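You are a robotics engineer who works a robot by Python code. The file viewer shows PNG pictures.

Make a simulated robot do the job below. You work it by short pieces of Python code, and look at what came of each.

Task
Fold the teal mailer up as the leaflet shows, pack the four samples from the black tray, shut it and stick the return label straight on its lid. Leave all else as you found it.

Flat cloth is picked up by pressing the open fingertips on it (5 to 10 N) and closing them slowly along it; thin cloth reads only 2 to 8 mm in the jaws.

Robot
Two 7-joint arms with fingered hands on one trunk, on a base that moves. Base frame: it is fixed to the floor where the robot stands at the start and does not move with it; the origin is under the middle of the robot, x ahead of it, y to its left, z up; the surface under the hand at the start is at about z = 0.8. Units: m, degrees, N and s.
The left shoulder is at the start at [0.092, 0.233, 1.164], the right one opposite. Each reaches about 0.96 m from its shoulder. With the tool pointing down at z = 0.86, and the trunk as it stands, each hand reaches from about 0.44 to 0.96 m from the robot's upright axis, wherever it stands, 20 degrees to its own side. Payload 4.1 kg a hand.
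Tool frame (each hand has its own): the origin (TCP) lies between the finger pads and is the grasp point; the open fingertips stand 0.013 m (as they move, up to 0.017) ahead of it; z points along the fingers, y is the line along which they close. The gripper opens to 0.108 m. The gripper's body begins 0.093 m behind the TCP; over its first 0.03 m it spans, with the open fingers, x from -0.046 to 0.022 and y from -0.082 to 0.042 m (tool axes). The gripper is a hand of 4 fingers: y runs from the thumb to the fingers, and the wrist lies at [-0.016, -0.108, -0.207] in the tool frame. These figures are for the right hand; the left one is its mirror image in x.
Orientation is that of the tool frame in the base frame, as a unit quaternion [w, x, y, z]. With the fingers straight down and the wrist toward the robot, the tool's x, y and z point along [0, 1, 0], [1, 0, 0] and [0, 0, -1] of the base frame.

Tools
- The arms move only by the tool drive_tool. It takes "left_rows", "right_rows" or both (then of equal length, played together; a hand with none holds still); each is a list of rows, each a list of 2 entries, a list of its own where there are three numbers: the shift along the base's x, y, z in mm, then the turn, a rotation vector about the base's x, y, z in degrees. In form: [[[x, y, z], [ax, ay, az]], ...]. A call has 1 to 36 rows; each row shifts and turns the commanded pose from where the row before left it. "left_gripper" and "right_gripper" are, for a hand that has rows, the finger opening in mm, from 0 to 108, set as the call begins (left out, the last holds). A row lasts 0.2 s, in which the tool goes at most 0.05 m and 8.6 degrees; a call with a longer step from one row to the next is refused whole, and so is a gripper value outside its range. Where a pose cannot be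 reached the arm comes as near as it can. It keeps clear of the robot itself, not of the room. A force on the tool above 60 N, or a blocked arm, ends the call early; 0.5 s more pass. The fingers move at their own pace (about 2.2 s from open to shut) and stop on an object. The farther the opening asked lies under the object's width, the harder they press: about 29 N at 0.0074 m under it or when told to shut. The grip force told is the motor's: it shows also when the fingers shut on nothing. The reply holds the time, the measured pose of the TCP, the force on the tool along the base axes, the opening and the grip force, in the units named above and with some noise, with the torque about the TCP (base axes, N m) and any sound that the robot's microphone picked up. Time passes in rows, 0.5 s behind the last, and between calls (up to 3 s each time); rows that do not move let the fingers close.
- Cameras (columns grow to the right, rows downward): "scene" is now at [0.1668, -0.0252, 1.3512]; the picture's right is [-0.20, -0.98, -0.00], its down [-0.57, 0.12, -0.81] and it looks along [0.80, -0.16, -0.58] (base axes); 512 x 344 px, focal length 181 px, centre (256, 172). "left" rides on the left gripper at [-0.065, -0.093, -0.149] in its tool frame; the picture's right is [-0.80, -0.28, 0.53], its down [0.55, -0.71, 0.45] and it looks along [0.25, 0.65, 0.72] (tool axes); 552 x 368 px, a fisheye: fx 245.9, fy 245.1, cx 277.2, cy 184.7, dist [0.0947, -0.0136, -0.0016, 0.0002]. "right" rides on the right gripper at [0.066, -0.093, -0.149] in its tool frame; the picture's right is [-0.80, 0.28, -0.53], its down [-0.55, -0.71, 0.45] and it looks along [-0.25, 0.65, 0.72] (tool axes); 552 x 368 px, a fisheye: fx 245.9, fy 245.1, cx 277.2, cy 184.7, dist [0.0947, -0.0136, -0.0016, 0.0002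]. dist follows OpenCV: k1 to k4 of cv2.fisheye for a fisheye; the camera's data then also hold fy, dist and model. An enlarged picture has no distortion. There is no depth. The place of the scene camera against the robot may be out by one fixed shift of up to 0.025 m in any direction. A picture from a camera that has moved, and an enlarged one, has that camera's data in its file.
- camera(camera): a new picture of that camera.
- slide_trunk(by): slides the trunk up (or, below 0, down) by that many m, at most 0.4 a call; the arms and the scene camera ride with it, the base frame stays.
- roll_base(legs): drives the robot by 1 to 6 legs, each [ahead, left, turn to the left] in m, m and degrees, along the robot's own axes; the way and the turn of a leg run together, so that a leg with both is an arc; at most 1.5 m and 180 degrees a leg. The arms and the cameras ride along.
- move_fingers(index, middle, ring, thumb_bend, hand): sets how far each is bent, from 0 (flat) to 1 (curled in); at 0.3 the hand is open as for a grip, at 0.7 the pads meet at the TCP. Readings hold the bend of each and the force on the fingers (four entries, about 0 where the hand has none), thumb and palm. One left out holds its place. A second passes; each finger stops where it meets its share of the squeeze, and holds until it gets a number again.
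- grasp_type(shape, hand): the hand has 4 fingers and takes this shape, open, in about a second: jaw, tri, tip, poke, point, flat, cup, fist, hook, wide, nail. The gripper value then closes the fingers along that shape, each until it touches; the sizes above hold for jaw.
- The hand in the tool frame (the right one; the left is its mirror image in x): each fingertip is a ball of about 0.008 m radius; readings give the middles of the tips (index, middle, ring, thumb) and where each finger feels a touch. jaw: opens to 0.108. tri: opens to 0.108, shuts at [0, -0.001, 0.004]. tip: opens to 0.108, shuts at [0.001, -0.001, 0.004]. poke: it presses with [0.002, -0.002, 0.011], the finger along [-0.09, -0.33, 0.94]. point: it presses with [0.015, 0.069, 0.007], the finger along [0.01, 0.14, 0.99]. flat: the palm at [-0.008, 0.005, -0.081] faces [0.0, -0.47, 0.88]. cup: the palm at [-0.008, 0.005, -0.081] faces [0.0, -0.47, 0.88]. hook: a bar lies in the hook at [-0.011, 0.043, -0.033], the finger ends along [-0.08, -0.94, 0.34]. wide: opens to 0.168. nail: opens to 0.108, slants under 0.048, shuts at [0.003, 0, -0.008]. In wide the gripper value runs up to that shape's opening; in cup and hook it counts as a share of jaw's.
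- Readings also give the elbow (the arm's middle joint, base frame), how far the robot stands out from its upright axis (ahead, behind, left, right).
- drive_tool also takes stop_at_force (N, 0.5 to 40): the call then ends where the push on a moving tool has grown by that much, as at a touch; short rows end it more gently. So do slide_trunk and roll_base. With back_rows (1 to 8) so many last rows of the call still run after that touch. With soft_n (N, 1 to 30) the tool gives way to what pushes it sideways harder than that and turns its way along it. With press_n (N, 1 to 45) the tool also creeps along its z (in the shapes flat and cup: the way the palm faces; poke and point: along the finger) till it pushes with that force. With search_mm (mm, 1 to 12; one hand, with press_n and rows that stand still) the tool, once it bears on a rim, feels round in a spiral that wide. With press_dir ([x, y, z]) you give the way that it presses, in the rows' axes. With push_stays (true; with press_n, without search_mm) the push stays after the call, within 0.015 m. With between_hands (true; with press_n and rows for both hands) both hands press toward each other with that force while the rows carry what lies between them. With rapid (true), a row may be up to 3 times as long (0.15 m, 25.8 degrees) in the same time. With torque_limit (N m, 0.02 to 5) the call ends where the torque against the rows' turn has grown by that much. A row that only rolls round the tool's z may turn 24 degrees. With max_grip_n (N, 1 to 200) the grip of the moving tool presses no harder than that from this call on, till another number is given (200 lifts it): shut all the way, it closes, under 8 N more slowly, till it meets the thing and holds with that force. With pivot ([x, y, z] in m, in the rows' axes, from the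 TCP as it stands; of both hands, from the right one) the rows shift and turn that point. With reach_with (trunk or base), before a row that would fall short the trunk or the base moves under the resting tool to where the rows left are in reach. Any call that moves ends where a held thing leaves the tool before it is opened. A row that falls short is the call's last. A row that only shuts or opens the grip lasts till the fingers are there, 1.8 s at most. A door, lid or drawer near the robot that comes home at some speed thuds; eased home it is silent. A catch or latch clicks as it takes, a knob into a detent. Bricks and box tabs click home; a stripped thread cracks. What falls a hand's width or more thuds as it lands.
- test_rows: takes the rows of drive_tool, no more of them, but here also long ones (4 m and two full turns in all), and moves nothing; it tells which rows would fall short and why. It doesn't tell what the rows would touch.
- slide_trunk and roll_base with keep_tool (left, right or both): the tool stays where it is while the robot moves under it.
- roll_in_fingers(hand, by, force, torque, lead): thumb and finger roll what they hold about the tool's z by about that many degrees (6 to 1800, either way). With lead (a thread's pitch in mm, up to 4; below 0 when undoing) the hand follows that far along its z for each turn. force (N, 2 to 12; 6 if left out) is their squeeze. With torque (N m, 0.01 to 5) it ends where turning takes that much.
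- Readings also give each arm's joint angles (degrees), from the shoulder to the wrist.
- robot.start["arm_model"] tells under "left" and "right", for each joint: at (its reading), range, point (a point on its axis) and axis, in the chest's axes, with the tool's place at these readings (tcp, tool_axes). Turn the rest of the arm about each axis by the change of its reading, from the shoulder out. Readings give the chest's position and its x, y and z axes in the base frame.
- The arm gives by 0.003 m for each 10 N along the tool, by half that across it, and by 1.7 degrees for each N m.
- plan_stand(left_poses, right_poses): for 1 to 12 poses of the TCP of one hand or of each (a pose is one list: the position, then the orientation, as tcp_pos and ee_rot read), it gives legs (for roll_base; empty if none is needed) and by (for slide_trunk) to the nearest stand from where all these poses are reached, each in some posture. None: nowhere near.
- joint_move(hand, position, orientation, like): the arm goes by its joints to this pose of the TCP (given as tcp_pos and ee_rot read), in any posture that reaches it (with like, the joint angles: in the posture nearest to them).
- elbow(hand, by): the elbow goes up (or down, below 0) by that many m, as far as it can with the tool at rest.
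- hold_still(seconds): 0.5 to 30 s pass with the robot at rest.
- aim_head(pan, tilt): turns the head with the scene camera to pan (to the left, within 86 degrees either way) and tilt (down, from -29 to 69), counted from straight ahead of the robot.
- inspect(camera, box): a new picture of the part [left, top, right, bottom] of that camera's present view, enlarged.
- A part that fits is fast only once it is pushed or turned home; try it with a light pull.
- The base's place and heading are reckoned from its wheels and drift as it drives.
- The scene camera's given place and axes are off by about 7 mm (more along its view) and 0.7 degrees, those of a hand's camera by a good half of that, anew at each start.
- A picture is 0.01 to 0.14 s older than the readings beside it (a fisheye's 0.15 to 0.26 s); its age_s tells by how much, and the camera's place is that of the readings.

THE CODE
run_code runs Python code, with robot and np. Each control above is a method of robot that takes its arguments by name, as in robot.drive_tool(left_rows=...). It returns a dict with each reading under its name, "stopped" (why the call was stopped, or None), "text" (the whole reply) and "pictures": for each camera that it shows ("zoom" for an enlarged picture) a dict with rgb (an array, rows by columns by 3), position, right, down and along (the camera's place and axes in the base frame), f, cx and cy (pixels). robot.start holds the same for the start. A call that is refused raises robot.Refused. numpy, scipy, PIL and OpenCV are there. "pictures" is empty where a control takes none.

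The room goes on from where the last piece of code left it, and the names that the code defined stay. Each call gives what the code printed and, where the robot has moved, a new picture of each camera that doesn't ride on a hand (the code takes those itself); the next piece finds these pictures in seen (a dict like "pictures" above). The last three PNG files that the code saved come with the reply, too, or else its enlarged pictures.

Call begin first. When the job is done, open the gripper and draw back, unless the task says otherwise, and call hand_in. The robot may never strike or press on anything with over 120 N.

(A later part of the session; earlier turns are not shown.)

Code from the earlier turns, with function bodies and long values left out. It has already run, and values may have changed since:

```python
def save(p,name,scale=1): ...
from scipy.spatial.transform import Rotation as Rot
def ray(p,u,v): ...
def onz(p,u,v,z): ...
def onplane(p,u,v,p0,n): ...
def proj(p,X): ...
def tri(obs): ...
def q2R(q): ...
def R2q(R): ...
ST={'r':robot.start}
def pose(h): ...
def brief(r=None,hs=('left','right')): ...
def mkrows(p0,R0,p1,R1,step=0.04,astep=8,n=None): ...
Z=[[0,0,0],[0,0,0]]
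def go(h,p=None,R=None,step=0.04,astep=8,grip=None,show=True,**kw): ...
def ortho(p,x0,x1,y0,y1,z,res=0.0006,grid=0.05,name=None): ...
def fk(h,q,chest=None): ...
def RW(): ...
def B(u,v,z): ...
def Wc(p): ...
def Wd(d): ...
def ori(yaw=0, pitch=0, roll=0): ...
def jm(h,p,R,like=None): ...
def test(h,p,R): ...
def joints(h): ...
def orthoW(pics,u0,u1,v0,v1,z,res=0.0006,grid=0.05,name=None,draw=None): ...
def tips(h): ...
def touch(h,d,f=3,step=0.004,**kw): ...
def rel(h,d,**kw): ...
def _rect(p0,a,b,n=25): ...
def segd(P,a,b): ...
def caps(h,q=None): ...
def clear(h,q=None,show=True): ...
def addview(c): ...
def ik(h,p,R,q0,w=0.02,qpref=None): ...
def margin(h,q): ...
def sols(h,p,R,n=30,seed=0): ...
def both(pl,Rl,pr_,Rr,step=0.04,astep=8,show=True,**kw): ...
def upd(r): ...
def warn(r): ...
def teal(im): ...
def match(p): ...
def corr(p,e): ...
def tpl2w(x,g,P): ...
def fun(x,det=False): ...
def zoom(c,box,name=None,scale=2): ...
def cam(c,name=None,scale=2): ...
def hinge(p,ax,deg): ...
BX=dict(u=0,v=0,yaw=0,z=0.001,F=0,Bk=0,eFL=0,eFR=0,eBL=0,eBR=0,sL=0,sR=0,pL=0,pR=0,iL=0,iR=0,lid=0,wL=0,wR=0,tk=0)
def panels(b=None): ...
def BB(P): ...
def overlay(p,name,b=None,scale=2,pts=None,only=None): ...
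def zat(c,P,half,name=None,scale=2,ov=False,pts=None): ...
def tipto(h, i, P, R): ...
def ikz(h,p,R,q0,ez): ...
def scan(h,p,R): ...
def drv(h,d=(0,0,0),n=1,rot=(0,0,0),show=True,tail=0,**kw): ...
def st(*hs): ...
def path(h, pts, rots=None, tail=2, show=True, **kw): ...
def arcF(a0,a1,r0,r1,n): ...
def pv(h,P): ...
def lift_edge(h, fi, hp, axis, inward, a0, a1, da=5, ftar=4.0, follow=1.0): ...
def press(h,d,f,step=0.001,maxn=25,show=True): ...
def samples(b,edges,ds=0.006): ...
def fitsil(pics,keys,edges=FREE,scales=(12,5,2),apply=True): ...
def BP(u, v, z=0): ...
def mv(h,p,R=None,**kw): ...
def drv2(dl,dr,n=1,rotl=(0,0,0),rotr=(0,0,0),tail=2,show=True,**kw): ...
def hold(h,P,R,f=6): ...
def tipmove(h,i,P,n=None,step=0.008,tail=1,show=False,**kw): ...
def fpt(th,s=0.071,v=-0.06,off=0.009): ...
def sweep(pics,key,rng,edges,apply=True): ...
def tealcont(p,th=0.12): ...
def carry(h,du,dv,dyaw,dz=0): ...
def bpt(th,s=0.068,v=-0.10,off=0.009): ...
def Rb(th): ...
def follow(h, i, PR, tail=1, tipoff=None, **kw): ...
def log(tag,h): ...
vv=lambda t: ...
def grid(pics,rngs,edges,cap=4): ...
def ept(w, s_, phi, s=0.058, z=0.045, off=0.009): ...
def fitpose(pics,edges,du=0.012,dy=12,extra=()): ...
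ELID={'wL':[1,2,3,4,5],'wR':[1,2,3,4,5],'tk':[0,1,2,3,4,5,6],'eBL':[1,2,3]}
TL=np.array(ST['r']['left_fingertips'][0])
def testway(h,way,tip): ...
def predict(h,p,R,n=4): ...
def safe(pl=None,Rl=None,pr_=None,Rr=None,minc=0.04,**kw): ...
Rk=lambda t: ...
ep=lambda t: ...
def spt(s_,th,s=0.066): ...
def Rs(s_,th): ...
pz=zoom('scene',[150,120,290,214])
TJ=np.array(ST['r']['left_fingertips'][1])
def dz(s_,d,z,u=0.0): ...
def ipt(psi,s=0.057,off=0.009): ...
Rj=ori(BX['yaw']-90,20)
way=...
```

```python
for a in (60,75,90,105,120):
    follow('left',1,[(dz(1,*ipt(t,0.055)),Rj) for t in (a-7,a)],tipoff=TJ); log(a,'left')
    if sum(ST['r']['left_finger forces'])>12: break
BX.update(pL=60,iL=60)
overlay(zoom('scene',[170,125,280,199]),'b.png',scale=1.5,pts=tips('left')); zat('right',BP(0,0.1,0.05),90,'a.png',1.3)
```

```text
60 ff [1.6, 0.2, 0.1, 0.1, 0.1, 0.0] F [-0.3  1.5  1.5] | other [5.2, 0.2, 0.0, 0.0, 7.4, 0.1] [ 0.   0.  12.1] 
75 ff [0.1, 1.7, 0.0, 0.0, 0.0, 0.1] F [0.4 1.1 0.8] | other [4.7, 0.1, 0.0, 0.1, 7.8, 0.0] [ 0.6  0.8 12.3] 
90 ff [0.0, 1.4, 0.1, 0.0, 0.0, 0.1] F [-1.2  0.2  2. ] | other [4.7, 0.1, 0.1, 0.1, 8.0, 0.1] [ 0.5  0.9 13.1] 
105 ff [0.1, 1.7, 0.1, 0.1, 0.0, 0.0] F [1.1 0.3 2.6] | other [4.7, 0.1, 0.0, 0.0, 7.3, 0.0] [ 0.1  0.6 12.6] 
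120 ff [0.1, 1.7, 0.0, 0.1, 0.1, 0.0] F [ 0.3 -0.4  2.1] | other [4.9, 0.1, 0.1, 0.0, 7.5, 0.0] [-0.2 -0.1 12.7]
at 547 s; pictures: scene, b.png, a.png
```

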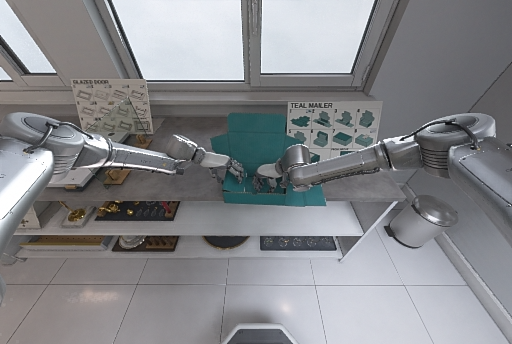

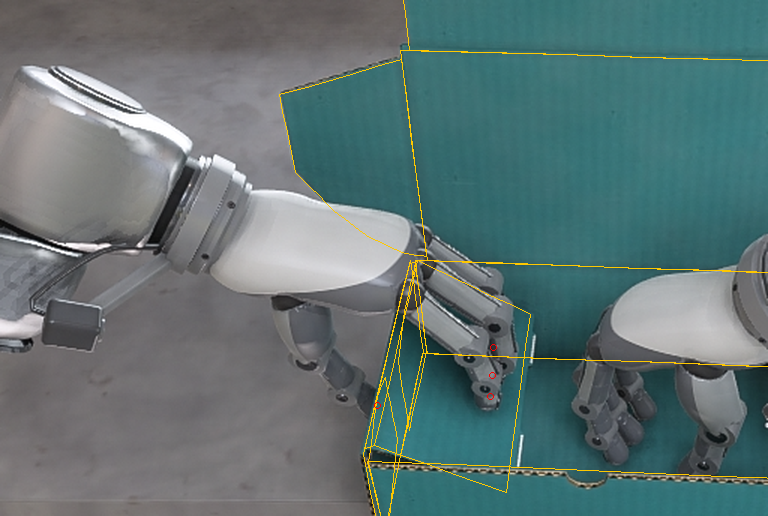

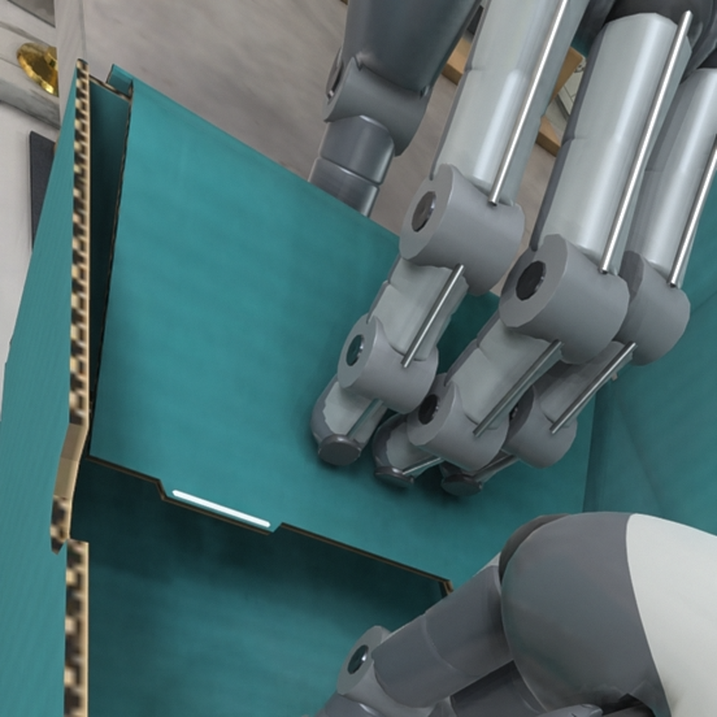

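```python
def straddle(h,s_,psi,s,zt,u=-0.009,dt=-0.0095,op=None):
    fd,fz=ipt(psi,s); hd=fd-dt; vd=fz-zt; D=np.hypot(hd,vd); R=ori(BX['yaw']-s_*90,np.degrees(np.arctan2(vd,hd)))
    p=BB(dz(s_,(fd+dt)/2,(fz+zt)/2,u))-R.apply([0,0,0.0037]); p0,R0=pose(h)
    rows=mkrows(p0,R0,p,R,n=2)
    r=upd(robot.drive_tool(**{h+'_rows':rows+[Z]*2,h+'_gripper':float((D-0.0168)*1000) if op is None else op})); log(psi,h); print('    op',r[h+'_opening'],'d thumb/finger',[round(0.12-s_*Rot.from_euler('z',-BX['yaw'],degrees=True).apply(tips(h)[i]-BP(0,0))[1],4) for i in (3,1)])
    return r
for psi,s,zt in [(128,0.054,0.042),(137,0.053,0.04),(146,0.052,0.038),(155,0.052,0.036),(164,0.052,0.034)]:
    r=straddle('left',1,psi,s,zt)
BX.update(pL=82,iL=82)
overlay(zoom('scene',[170,125,280,199]),'b.png',scale=1.5,pts=tips('left')); zat('right',BP(0,0.1,0.04),80,'a.png',1.3)
```

```text
128 ff [1.3, 1.0, 0.3, 0.1, 3.2, 0.0] F [0.6 0.4 0.7] | other [5.1, 0.1, 0.0, 0.1, 7.5, 0.0] [-0.  -0.4 12.9] 
    op 0.0472 d thumb/finger [np.float64(-0.0084), np.float64(0.0512)]
137 ff [1.3, 0.8, 0.1, 0.1, 4.2, 0.0] F [0.7 2.3 3.7] | other [3.0, 0.1, 0.0, 0.0, 10.3, 0.0] [-0.   0.2 13.3] 
    op 0.0399 d thumb/finger [np.float64(-0.0076), np.float64(0.0477)]
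146 ff [0.6, 0.2, 0.7, 0.1, 2.4, 0.0] F [-0.2  0.5  3.4] | other [4.3, 0.3, 0.0, 0.1, 7.6, 0.1] [ 1.3  0.4 11.8] 
    op 0.0353 d thumb/finger [np.float64(-0.0075), np.float64(0.0423)]
155 ff [1.3, 0.4, 0.0, 0.0, 2.4, 0.1] F [-0.7  0.8  2.6] | other [0.9, 1.8, 0.0, 0.1, 11.4, 0.1] [ 1.3 -0.7 13.7] 
    op 0.0267 d thumb/finger [np.float64(-0.0072), np.float64(0.0326)]
164 ff [3.0, 1.6, 0.7, 0.1, 4.6, 0.0] F [-0.6  0.6  4.5] | other [2.0, 0.0, 0.0, 0.0, 11.8, 0.0] [-0.1 -1.6 13.2] 
    op 0.0244 d thumb/finger [np.float64(-0.0079), np.float64(0.0282)]
at 553 s; pictures: scene, b.png, a.png
```

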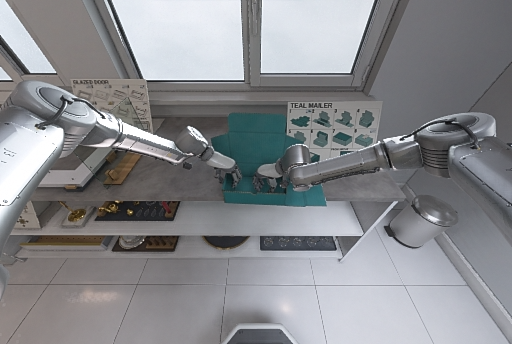

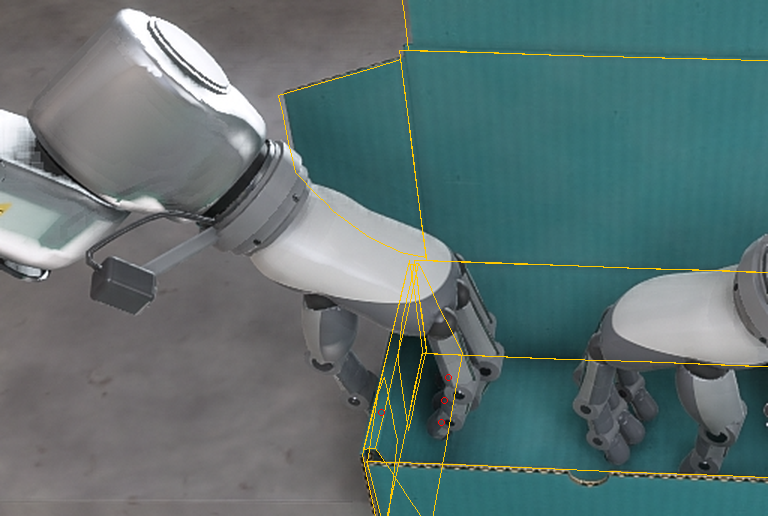

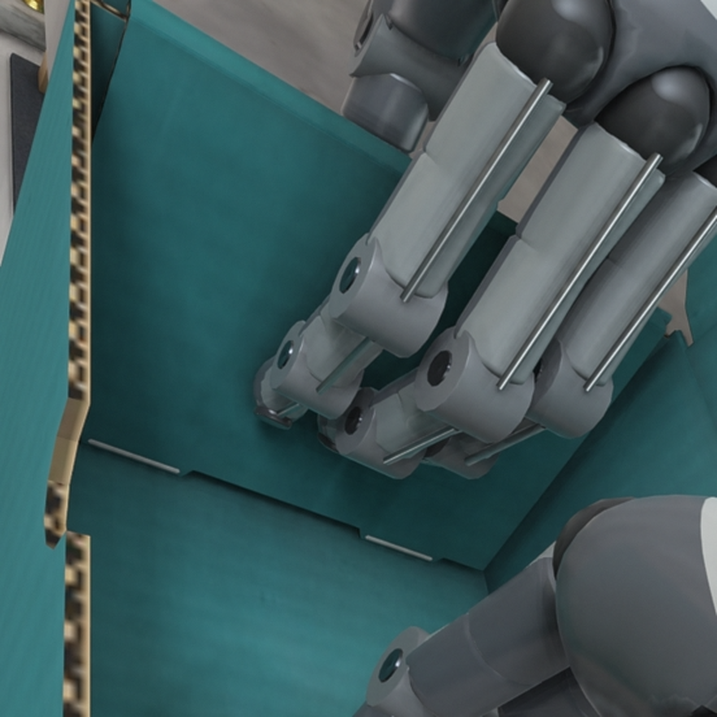

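```python
r=straddle('left',1,172,0.052,0.031); print([l for l in r['text'].split('\n') if not l.startswith(('left','right','t','robot','stands','chest','head'))])
r=straddle('left',1,180,0.052,0.03,op=6); print([l for l in r['text'].split('\n') if not l.startswith(('left','right','t','robot','stands','chest','head'))])
zat('right',BP(0,0.1,0.03),70,'a.png',1.3)
```

```text
172 ff [12.9, 6.0, 3.1, 0.1, 16.1, 0.0] F [ 4.5 -4.4 10.3] | other [9.9, 0.1, 0.0, 0.0, 1.5, 0.1] [ 0.4  0.1 12. ] 
    op 0.0223 d thumb/finger [np.float64(-0.005), np.float64(0.0292)]
[]
180 ff [15.1, 7.6, 3.5, 0.0, 13.8, 0.0] F [  1.8 -10.3  12.8] | other [3.7, 0.0, 0.0, 0.0, 7.8, 0.1] [-1.1  2.3 11.1] 
    op 0.0227 d thumb/finger [np.float64(-0.0103), np.float64(0.0239)]
[]
at 556 s; pictures: scene, a.png
```

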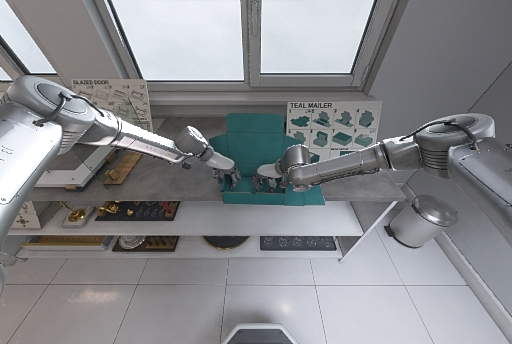

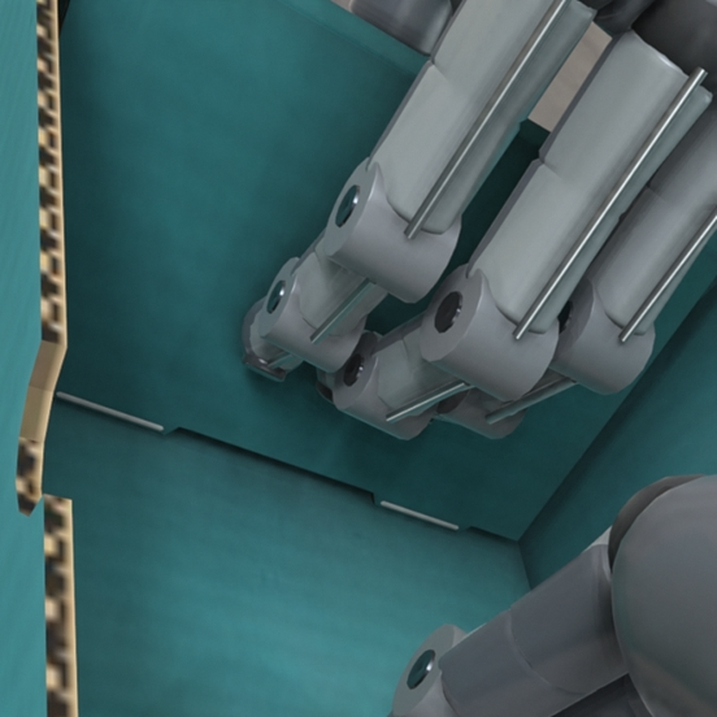

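```python
def snd(r): 
    return [l for l in r['text'].split('\n') if not l.startswith(('left','right','time','trunk','robot','stands','chest','head'))]
for i in range(4):
    r=drv('left',[0,-0.0007 if i<3 else 0,0.0015],1,tail=2); print(snd(r),r['left_gripper_force'],r['right_finger forces'])
    if r['left_opening']<0.014: break
zat('right',BP(0,0.1,0.03),70,'a.png',1.3)
```

```text
left tcp [-0.2146 -0.1074  0.8384] F [  1.7 -10.2  12.3] idx [-0.2241 -0.1249  0.8347] thb [-0.2138 -0.0918  0.8364] ff [14.8, 7.3, 3.3, 0.0, 13.5, 0.0] op 0.0227 
[] 19.6 [2.9, 0.1, 0.0, 0.1, 7.8, 0.0]
left tcp [-0.2146 -0.1073  0.8382] F [ 2.5 -7.5  9.2] idx [-0.2246 -0.1246  0.8357] thb [-0.2138 -0.0917  0.8362] ff [13.8, 6.4, 2.7, 0.0, 13.3, 0.0] op 0.0231 
[] 20.3 [1.3, 0.0, 0.0, 0.0, 11.6, 0.0]
left tcp [-0.2147 -0.1072  0.8384] F [ 2.6 -5.8  6.4] idx [-0.2248 -0.1238  0.8349] thb [-0.2139 -0.0916  0.8364] ff [12.3, 5.7, 2.2, 0.1, 13.2, 0.0] op 0.0226 
[] 20.0 [1.0, 0.0, 0.0, 0.1, 11.9, 0.0]
left tcp [-0.2146 -0.107   0.8384] F [ 1.  -5.2  4.8] idx [-0.2246 -0.1236  0.8349] thb [-0.2138 -0.0914  0.8364] ff [11.8, 5.6, 2.1, 0.1, 12.4, 0.0] op 0.0227 
[] 19.8 [10.1, 0.0, 0.1, 0.1, 2.2, 0.0]
at 560 s; pictures: scene, a.png
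```

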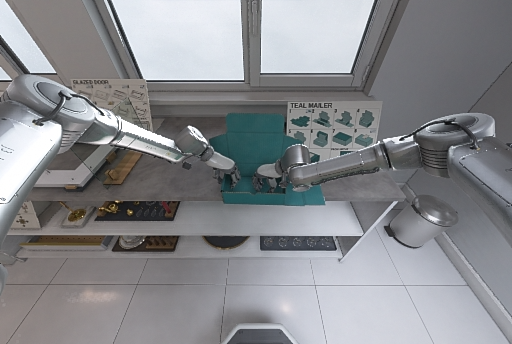

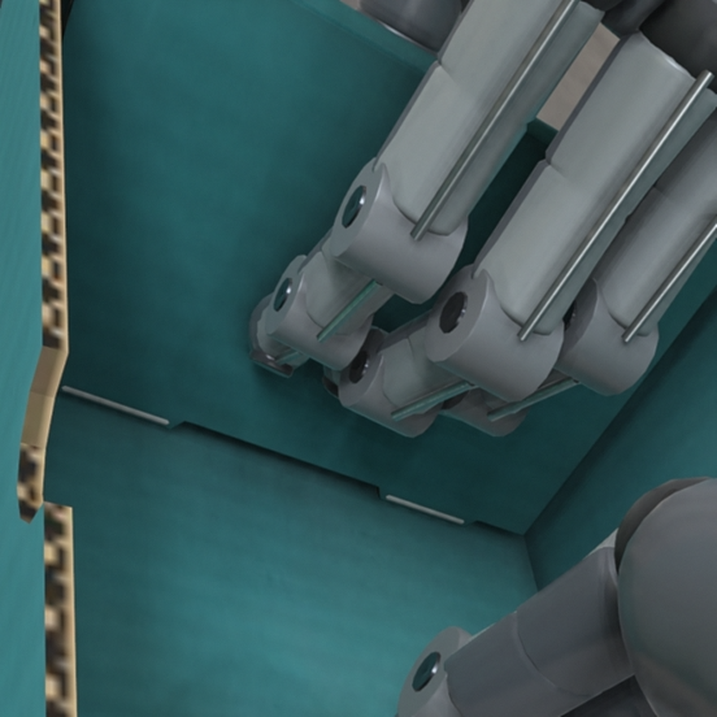

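```python
for i in range(5):
    r=drv('left',[0,-0.0005 if i<3 else 0,0.0015],1,tail=2); print(snd(r),r['left_gripper_force'],r['right_finger forces'])
    if r['left_opening']<0.014 or r['left_contact_force'][2]<-4: break
zat('right',BP(0,0.1,0.03),70,'a.png',1.3); zat('scene',BP(-0.03,0.11,0.05),35,'b.png',1.6)
```

```text
left tcp [-0.2141 -0.1068  0.8387] F [ 1.7 -3.   0.1] idx [-0.2241 -0.1234  0.8352] thb [-0.2133 -0.0912  0.8367] ff [10.1, 5.7, 1.3, 0.0, 12.6, 0.0] op 0.0215 
[] 20.5 [2.1, 0.1, 0.1, 0.0, 10.5, 0.0]
left tcp [-0.216  -0.1061  0.8398] F [ 1.1 -2.4  0. ] idx [-0.2254 -0.1222  0.8365] thb [-0.2154 -0.0919  0.8376] ff [9.8, 4.5, 1.1, 0.0, 12.9, 0.0] op 0.0211 
[] 20.2 [5.4, 0.1, 0.0, 0.0, 7.6, 0.1]
left tcp [-0.2166 -0.1051  0.8387] F [ 0.7 -1.2  0.1] idx [-0.2253 -0.1204  0.8348] thb [-0.2157 -0.0913  0.8374] ff [10.6, 3.4, 0.6, 0.0, 12.3, 0.0] op 0.0191 
[] 20.3 [4.4, 0.1, 0.1, 0.0, 9.9, 0.0]
left tcp [-0.2156 -0.1035  0.8421] F [ 1.  -2.3 -0.2] idx [-0.2243 -0.1187  0.8383] thb [-0.2147 -0.0896  0.8408] ff [9.8, 4.9, 0.5, 0.0, 12.5, 0.0] op 0.0167 
[] 20.5 [5.0, 0.0, 0.0, 0.0, 10.2, 0.0]
left tcp [-0.2157 -0.1033  0.8425] F [ 0.2 -0.9  0.5] idx [-0.2254 -0.1154  0.8396] thb [-0.2148 -0.0894  0.8412] ff [8.6, 3.7, 1.0, 0.1, 12.6, 0.0] op 0.0153 
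[] 20.1 [9.2, 0.0, 0.1, 0.0, 5.8, 0.0]
at 567 s; pictures: scene, a.png, b.png
```

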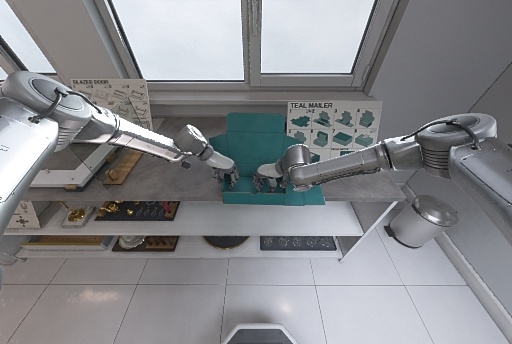

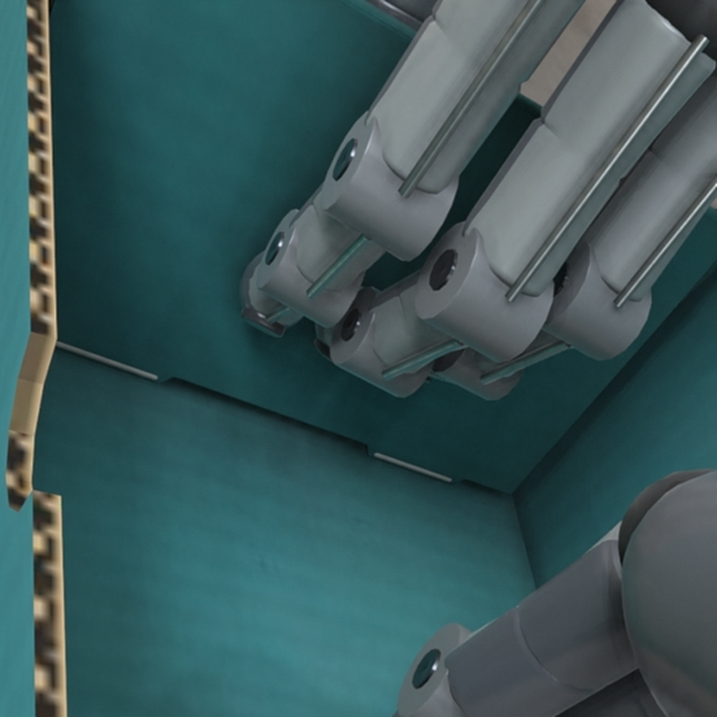

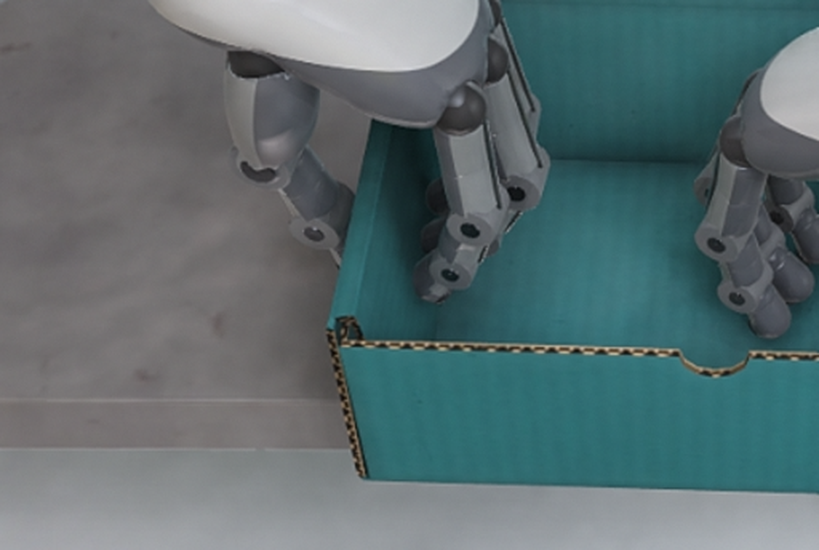

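```python
for i in range(5):
    r=drv('left',[0,0,0.001],1,tail=3); print(snd(r),r['left_gripper_force'],r['right_finger forces'])
    if snd(r) or r['left_opening']<0.009 or r['left_contact_force'][2]<-4: break
zat('right',BP(0,0.1,0.03),70,'a.png',1.3); zat('scene',BP(-0.03,0.11,0.05),35,'b.png',1.6)
```

```text
left tcp [-0.2152 -0.1032  0.8427] F [ 1.   2.  -0.7] idx [-0.2255 -0.1127  0.84  ] thb [-0.2158 -0.0908  0.8403] ff [7.7, 3.2, 0.2, 0.0, 13.0, 0.1] op 0.0121 
[] 20.2 [12.4, 0.0, 0.1, 0.1, 4.1, 0.0]
left tcp [-0.2164 -0.1029  0.8456] F [ 1.4  1.3 -0.1] idx [-0.2258 -0.113   0.8413] thb [-0.216  -0.0914  0.8429] ff [4.7, 1.7, 0.2, 0.1, 8.9, 0.0] op 0.0084 
[] 13.2 [12.5, 0.1, 0.0, 0.1, 3.7, 0.0]
at 569 s; pictures: scene, a.png, b.png
```

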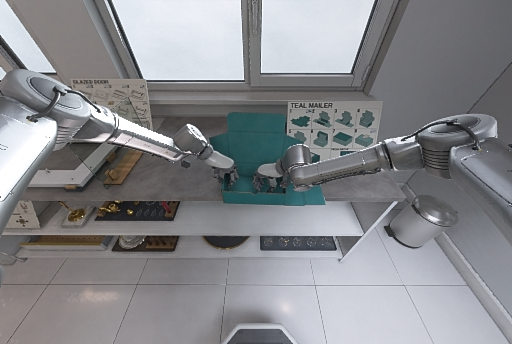

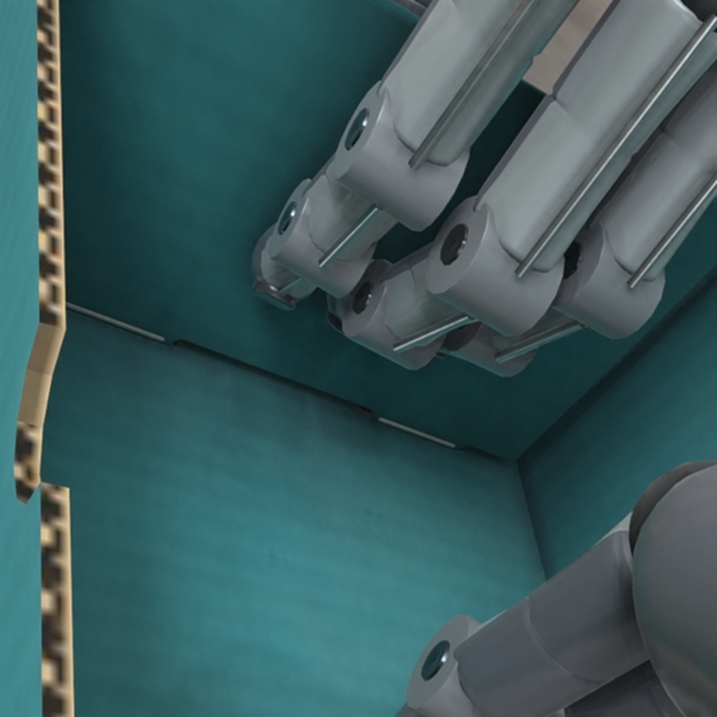

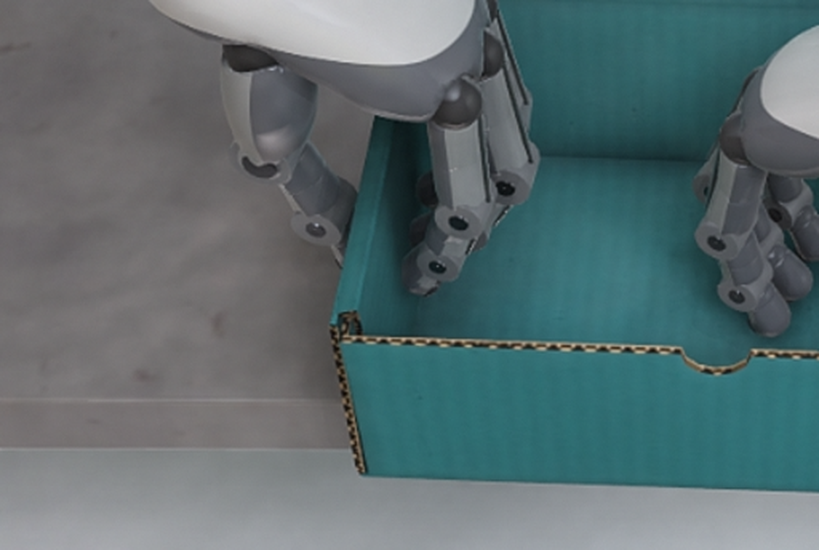

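```python
r=upd(robot.drive_tool(left_rows=[Z]*5,left_gripper=0)); st('left'); print(snd(r))
for i in range(6):
    r=drv('left',[0,0,-0.0012],1,tail=2); print(snd(r))
    if r['left_contact_force'][2]>6: break
zat('right',BP(0,0.11,0.015),55,'a.png',1.3); print(r['text'])
```

```text
left tcp [-0.2162 -0.1029  0.8457] F [ 0.9  3.9 -1.6] idx [-0.2256 -0.1118  0.8421] thb [-0.2167 -0.0922  0.844 ] ff [7.7, 3.4, 1.4, 0.0, 15.4, 0.0] op 0.008 
[]
left tcp [-0.2161 -0.1031  0.8439] F [ 0.6  2.7 -0.6] idx [-0.2255 -0.1119  0.8403] thb [-0.2166 -0.0924  0.8422] ff [7.6, 3.4, 1.5, 0.1, 15.5, 0.0] op 0.0071 
[]
left tcp [-0.2163 -0.1023  0.8425] F [0.9 3.7 0.5] idx [-0.2257 -0.1112  0.8389] thb [-0.2168 -0.0916  0.8408] ff [7.7, 3.3, 1.3, 0.0, 15.6, 0.0] op 0.0071 
[]
left tcp [-0.216  -0.1052  0.8424] F [-0.2  4.4 -0.6] idx [-0.2254 -0.114   0.8388] thb [-0.2165 -0.0945  0.8407] ff [7.5, 3.4, 1.1, 0.0, 15.6, 0.1] op 0.0072 
[]
left tcp [-0.2162 -0.1018  0.8416] F [0.4 2.8 0.3] idx [-0.2256 -0.1106  0.838 ] thb [-0.2168 -0.0911  0.8399] ff [7.4, 3.7, 0.9, 0.0, 15.6, 0.0] op 0.0072 
[]
left tcp [-0.2162 -0.1019  0.8413] F [0.5 4.  0.3] idx [-0.2256 -0.1107  0.8378] thb [-0.2167 -0.0912  0.8396] ff [7.5, 3.8, 1.3, 0.0, 16.0, 0.0] op 0.0075 
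[]
left tcp [-0.2153 -0.1031  0.84  ] F [-1.   4.1  0.6] idx [-0.2247 -0.1119  0.8365] thb [-0.2158 -0.0924  0.8383] ff [7.6, 3.9, 1.4, 0.0, 16.4, 0.0] op 0.0075 
[]
time: 577.5
left_tcp_pos: [0.3958, -0.2882, 0.84]
left_ee_rot: [-0.003, 0.996, -0.091, -0.001]
left_contact_force: [-0.5, 4.2, 0.6]
left_mean force: [0.08, 3.48, 0.12]
left_torque: [0.0, 0.01, -0.05]
left_opening: 0.0075
left_gripper_force: 19.9
left_shape: jaw
left_bend: [0.7, 0.7, 0.7, 0.66]
left_finger forces: [7.6, 3.9, 1.4, 0.0, 16.4, 0.0]
left_fingertips: [[-0.0089, 0.0094, 0.0035], [0.0091, 0.0095, 0.0032], [0.0272, 0.0091, -0.0014], [-0.0011, -0.0106, 0.0018]]
left_touch: [[-0.0089, 0.0035, 0.003], [0.0089, 0.0031, 0.002], [0.0258, 0.0026, -0.0019], [-0.0005, -0.0055, 0.0018]]
left_joint angles: [85.5, 42.6, -128.5, 71.5, -0.6, 38.1, 68.5]
left_elbow: [0.2193, -0.0221, 1.2598]
right_tcp_pos: [0.3675, -0.4427, 0.8157]
right_ee_rot: [-0.002, 0.32, 0.948, 0.002]
right_contact_force: [1.2, -1.2, 12.6]
right_mean force: [1.22, -0.58, 11.84]
right_torque: [-0.02, 0.05, -0.02]
right_opening: 0.0305
right_gripper_force: 0.0
right_shape: jaw
right_bend: [0.57, 0.59, 0.59, 0.59]
right_finger forces: [4.4, 0.1, 0.1, 0.0, 8.4, 0.0]
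right_fingertips: [[0.0085, 0.0241, 0.005], [-0.0102, 0.0231, 0.0039], [-0.028, 0.0227, -0.0001], [-0.0008, -0.023, 0.0025]]
right_touch: [[0.012, 0.0249, 0.013], -, -, [0.0021, -0.027, 0.0131]]
right_joint angles: [74.6, 39.2, -103.1, 95.1, 51.9, -22.1, 37.0]
right_elbow: [0.1216, -0.7723, 1.1906]
left joints allow a turn about the tool's z of: [360.0, -200.0]
trunk travel left (down, up): [-0.748, 0.192]
robot x, y, heading: [-0.27, -0.3446, -6.9]
stands out: [0.726, 0.289, 0.465, 0.455]
chest position: [-0.2674, -0.3477, 1.2396]
chest axes: [[0.9928, -0.1197, -0.0039], [0.1197, 0.9928, -0.0009], [0.004, 0.0004, 1.0]]
head pan, tilt: [0.0, 45.0]
at 578 s; pictures: scene, a.png
```

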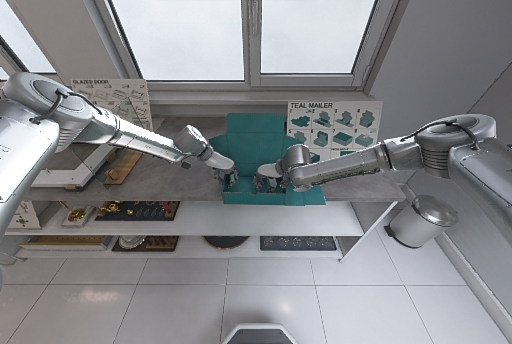

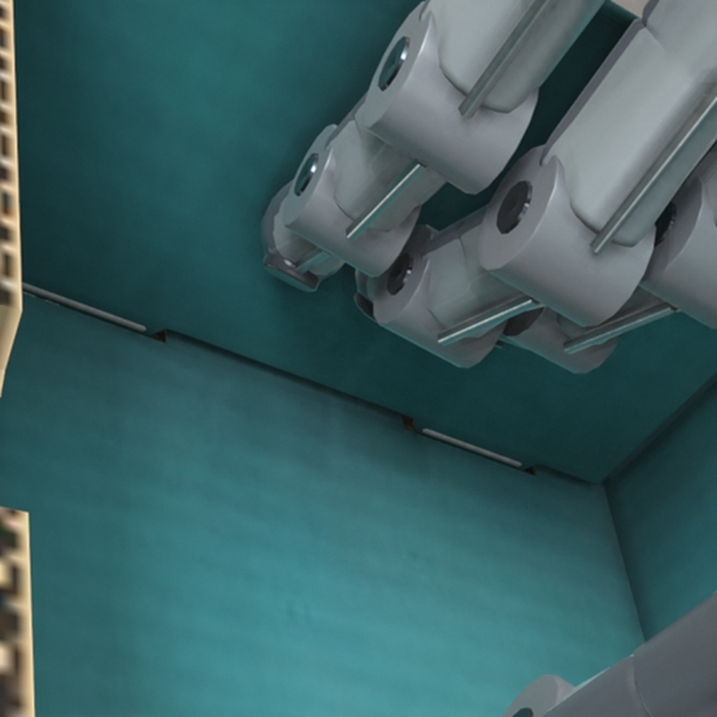

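```python
for i in range(8):
    r=drv('left',[0,0.0004 if i<4 else 0,-0.0012],1,tail=2); print(snd(r))
    if r['left_contact_force'][2]>7: break
zat('right',BP(0,0.11,0.015),55,'a.png',1.3)
```

```text
left tcp [-0.2151 -0.1031  0.8397] F [-0.9  4.8  1.2] idx [-0.2246 -0.112   0.8362] thb [-0.2157 -0.0925  0.838 ] ff [7.7, 3.7, 1.4, 0.1, 16.8, 0.0] op 0.0075 
[]
left tcp [-0.2152 -0.103   0.8395] F [-1.1  2.4  2.9] idx [-0.2246 -0.1119  0.836 ] thb [-0.2157 -0.0924  0.8378] ff [8.2, 4.2, 1.7, 0.1, 17.0, 0.0] op 0.0076 
[]
left tcp [-0.2152 -0.1027  0.84  ] F [-1.2  3.3  5.1] idx [-0.2246 -0.1116  0.8365] thb [-0.2157 -0.0921  0.8382] ff [8.5, 4.3, 1.7, 0.1, 17.4, 0.0] op 0.0077 
[]
left tcp [-0.2152 -0.1027  0.8397] F [-1.9  3.8  6.8] idx [-0.2246 -0.1116  0.8362] thb [-0.2157 -0.0921  0.838 ] ff [9.1, 4.2, 1.9, 0.0, 18.0, 0.1] op 0.0083 
[]
left tcp [-0.2148 -0.1039  0.8373] F [-2.9  4.2  9.3] idx [-0.2243 -0.1128  0.8338] thb [-0.2154 -0.0933  0.8355] ff [9.2, 4.1, 1.9, 0.1, 18.4, 0.0] op 0.0088 
[]
at 583 s; pictures: scene, a.png
```

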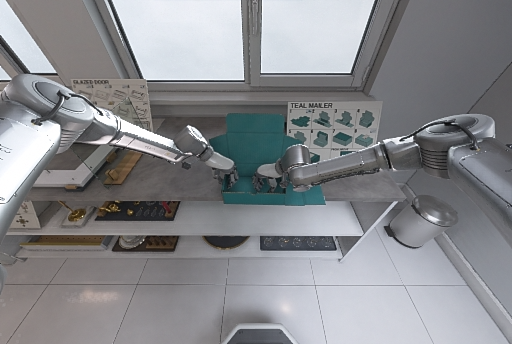

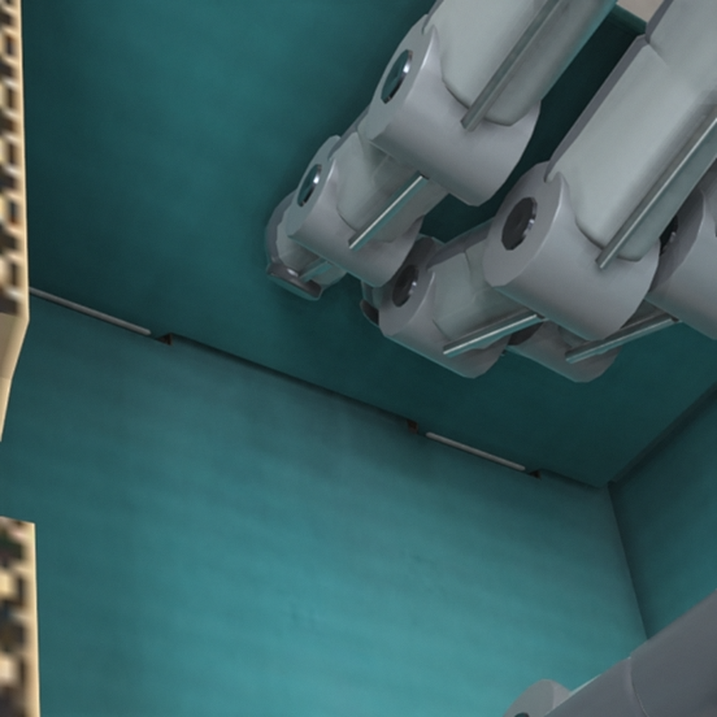

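```python
drv('left',[0,0.001,0.003],1,tail=1)
r=upd(robot.drive_tool(left_rows=[Z]*6,left_gripper=16)); st('left'); print(snd(r))
zat('right',BP(0,0.11,0.015),55,'a.png',1.3)
r=upd(robot.drive_tool(left_rows=[Z]*6,left_gripper=26)); st('left'); print(snd(r))
zat('right',BP(0,0.11,0.03),80,'b.png',1.3); zat('scene',BP(-0.03,0.11,0.05),35,'c.png',1.6)
```

```text
left tcp [-0.2145 -0.1036  0.8378] F [-3.4  1.8  3.8] idx [-0.2239 -0.1124  0.8343] thb [-0.215  -0.0929  0.836 ] ff [9.7, 4.3, 2.0, 0.0, 17.0, 0.1] op 0.0083 
left tcp [-0.2147 -0.104   0.8373] F [ 0.5  0.1 -0.4] idx [-0.2231 -0.1184  0.8324] thb [-0.214  -0.0881  0.8342] ff [0.0, 0.1, 0.0, 0.1, 0.0, 0.0] op 0.0145 
[]
left tcp [-0.2149 -0.1041  0.8372] F [ 0.1 -0.3 -0.7] idx [-0.224  -0.1239  0.8322] thb [-0.2135 -0.0838  0.8343] ff [0.0, 0.0, 0.0, 0.1, 0.1, 0.1] op 0.0231 
[]
at 590 s; pictures: scene, a.png, b.png, c.png
```

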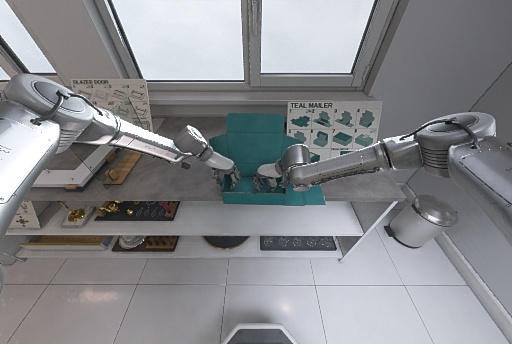

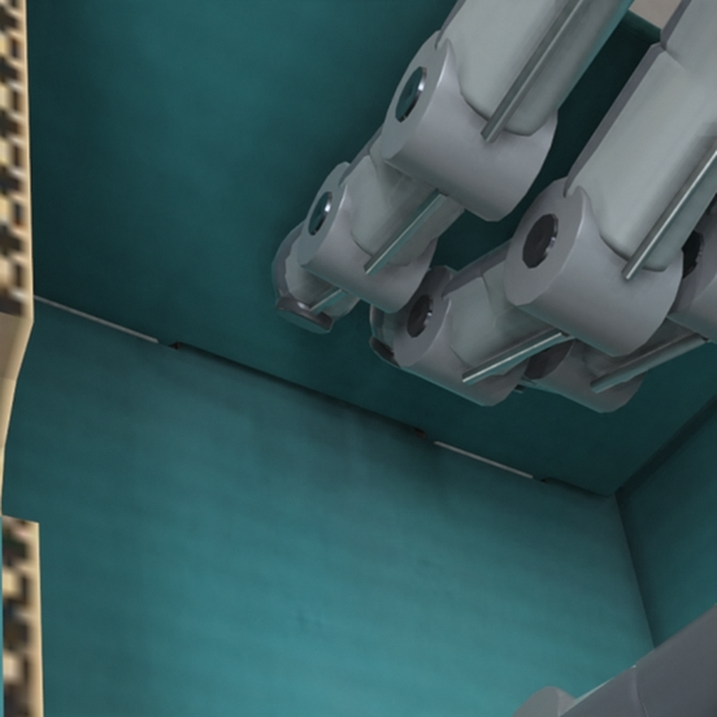

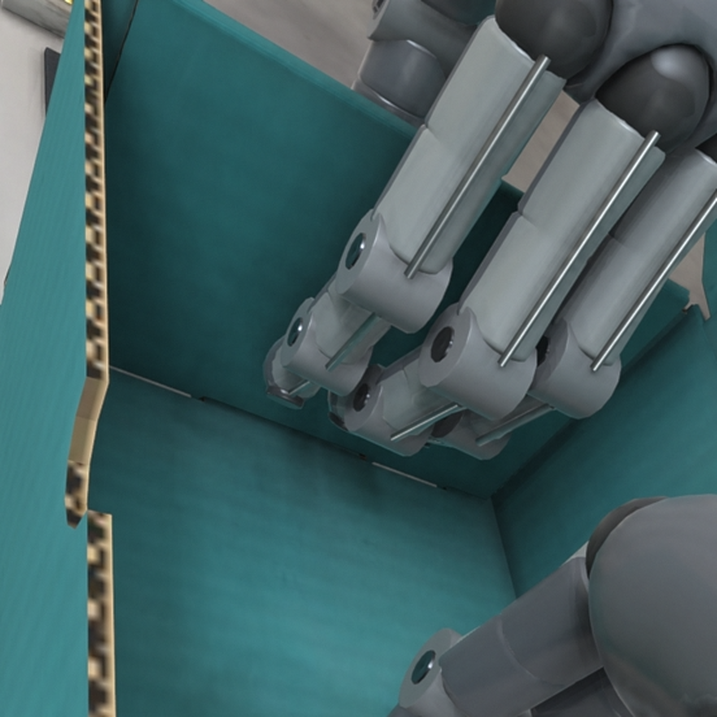

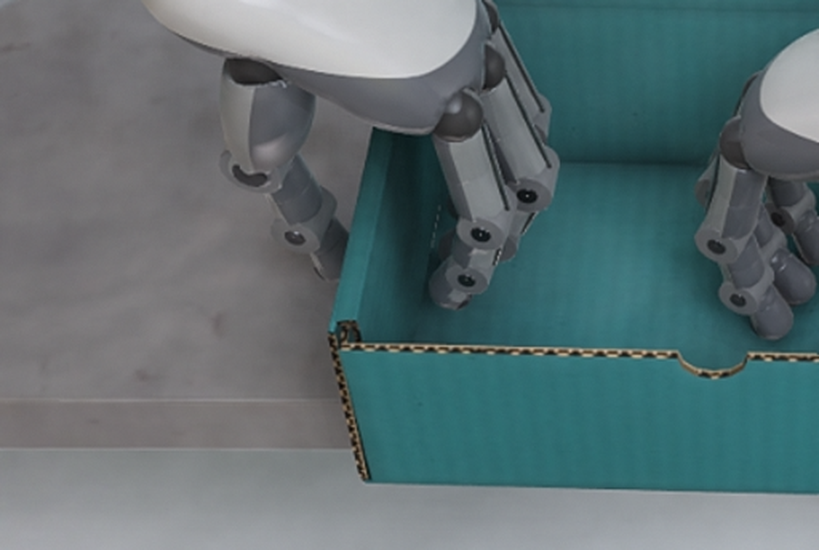

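```python
upd(robot.drive_tool(left_rows=[Z]*3,left_gripper=34))
drv('left',[0,0,0.075],4,show=False)
BX.update(sL=90,pL=90,iL=90)
zat('right',BP(0.04,0.113,0.002),22,'a.png',1.3); zat('right',BP(0,0.11,0.04),80,'b.png',1.3); zat('left',BP(-0.03,0.115,0.06),70,'c.png',1.3)
```

```text
at 592 s; pictures: scene, a.png, b.png, c.png
```

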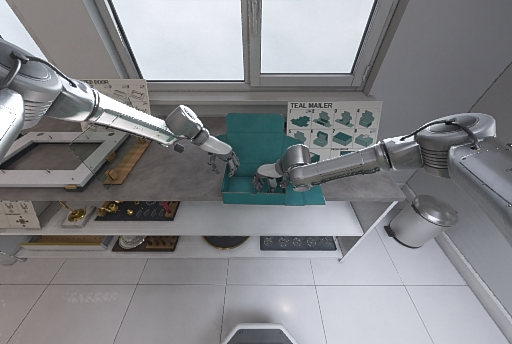

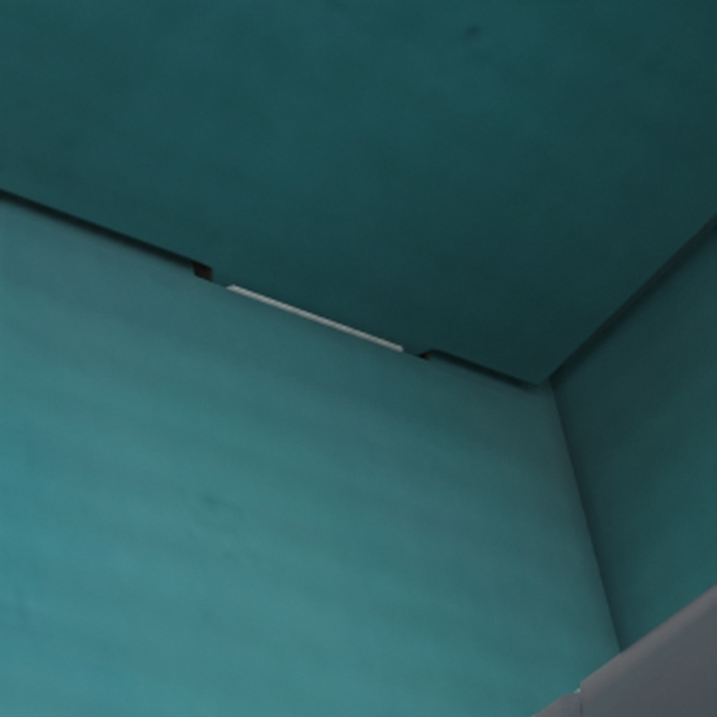

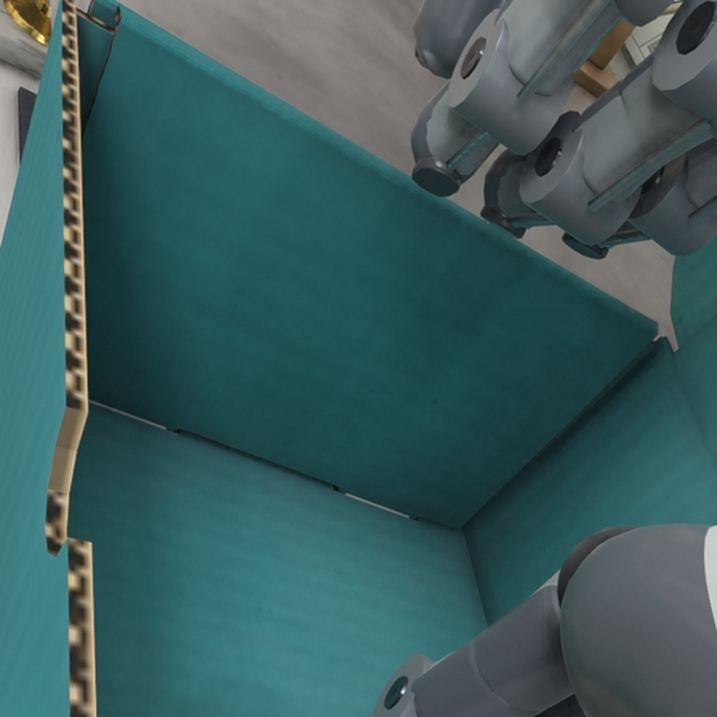

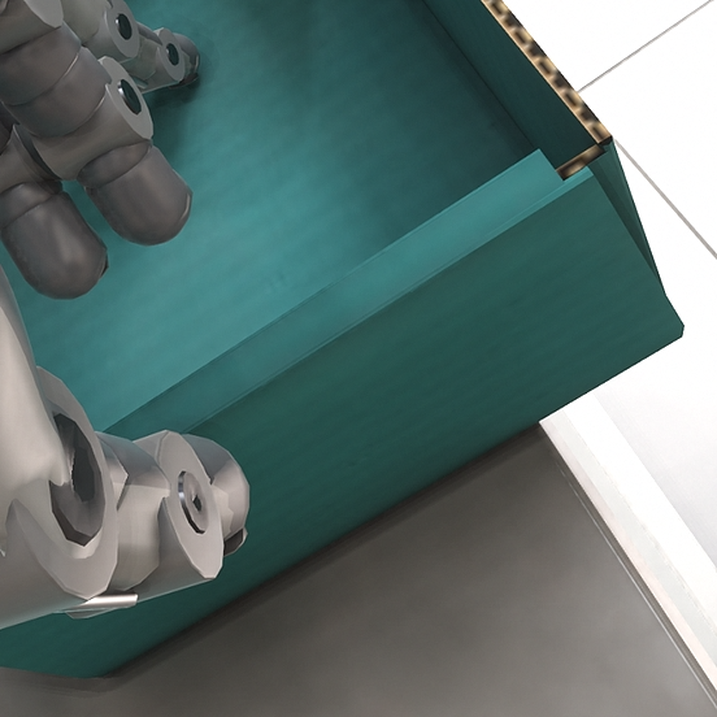

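```python
drv('right',[0,0,0.13],4,show=False)
mv('right',BB(BP(-0.09,-0.27,0.16)),ori(30,10),show=False)
drv('left',[0,0.03,0.03],2,show=False)
pz=zoom('scene',[180,110,350,224])
E3={'iR':[0,1,2],'sR':[0,2],'F':[0,1,3],'sL':[0],'pL':[1,3]}
fitpose([pz],E3,du=0.009,dy=3,extra=['F']); fitsil([pz],['Bk','lid'],{k:ELID[k] for k in ('wL','wR','tk')},scales=(4,2))
grid([pz],dict(eFR=np.arange(70,100,1.)),{'eFR':[1,2,3]}); grid([pz],dict(eBR=np.arange(70,100,1.)),{'eBR':[1,2,3]})
overlay(pz,'a.png',scale=2)
upd(robot.drive_tool(left_rows=[Z]*3,left_gripper=28))
Rh=ori(-60,0)
mv('left',BB(BP(-0.015,0.035,0.14)),Rh,show=False)
hold('left',BP(-0.015,0.035),Rh,f=12); joints('left')
upd(robot.grasp_type(shape='point',hand='right')); upd(robot.hold_still(seconds=1)); TR=np.array(ST['r']['right_fingertips'][0]); print(TR)
overlay(cam('left'),'b.png',scale=1.5)
```

```text
[(1.1, (-0.2133, -0.2195, -1.0173)), (1.19, (-0.2133, -0.2195, -1.5173)), (1.23, (-0.2103, -0.2195, -1.5173)), (1.24, (-0.2133, -0.2195, -0.5173000000000001))]
{'u': -0.2126, 'v': -0.2187, 'yaw': -1.2209, 'F': 84.6305} inliers 0.86
{'Bk': 87.4126, 'lid': 2.2088} inliers 0.68
[(0.75, (84.0,)), (0.78, (90.0,)), (0.82, (83.0,)), (0.85, (91.0,))]
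[(0.63, (88.0,)), (0.81, (87.0,)), (0.85, (89.0,)), (1.03, (96.0,))]
left tcp [-0.2266 -0.1835  0.8149] F [-0.8 -0.3 12.7] idx [-0.2237 -0.2069  0.8105] thb [-0.2367 -0.1643  0.8127] ff [2.5, 0.4, 0.0, 0.0, 10.3, 0.0] op 0.0288 
   left q [82.5, 39.6, -124.1, 85.0, -2.9, 1.2, 97.4] elbow [-0.422  0.126  1.245] wrist [-0.27  -0.079  1.025]
[0.015  0.0675 0.0008]
at 612 s; pictures: scene, a.png, b.png
```

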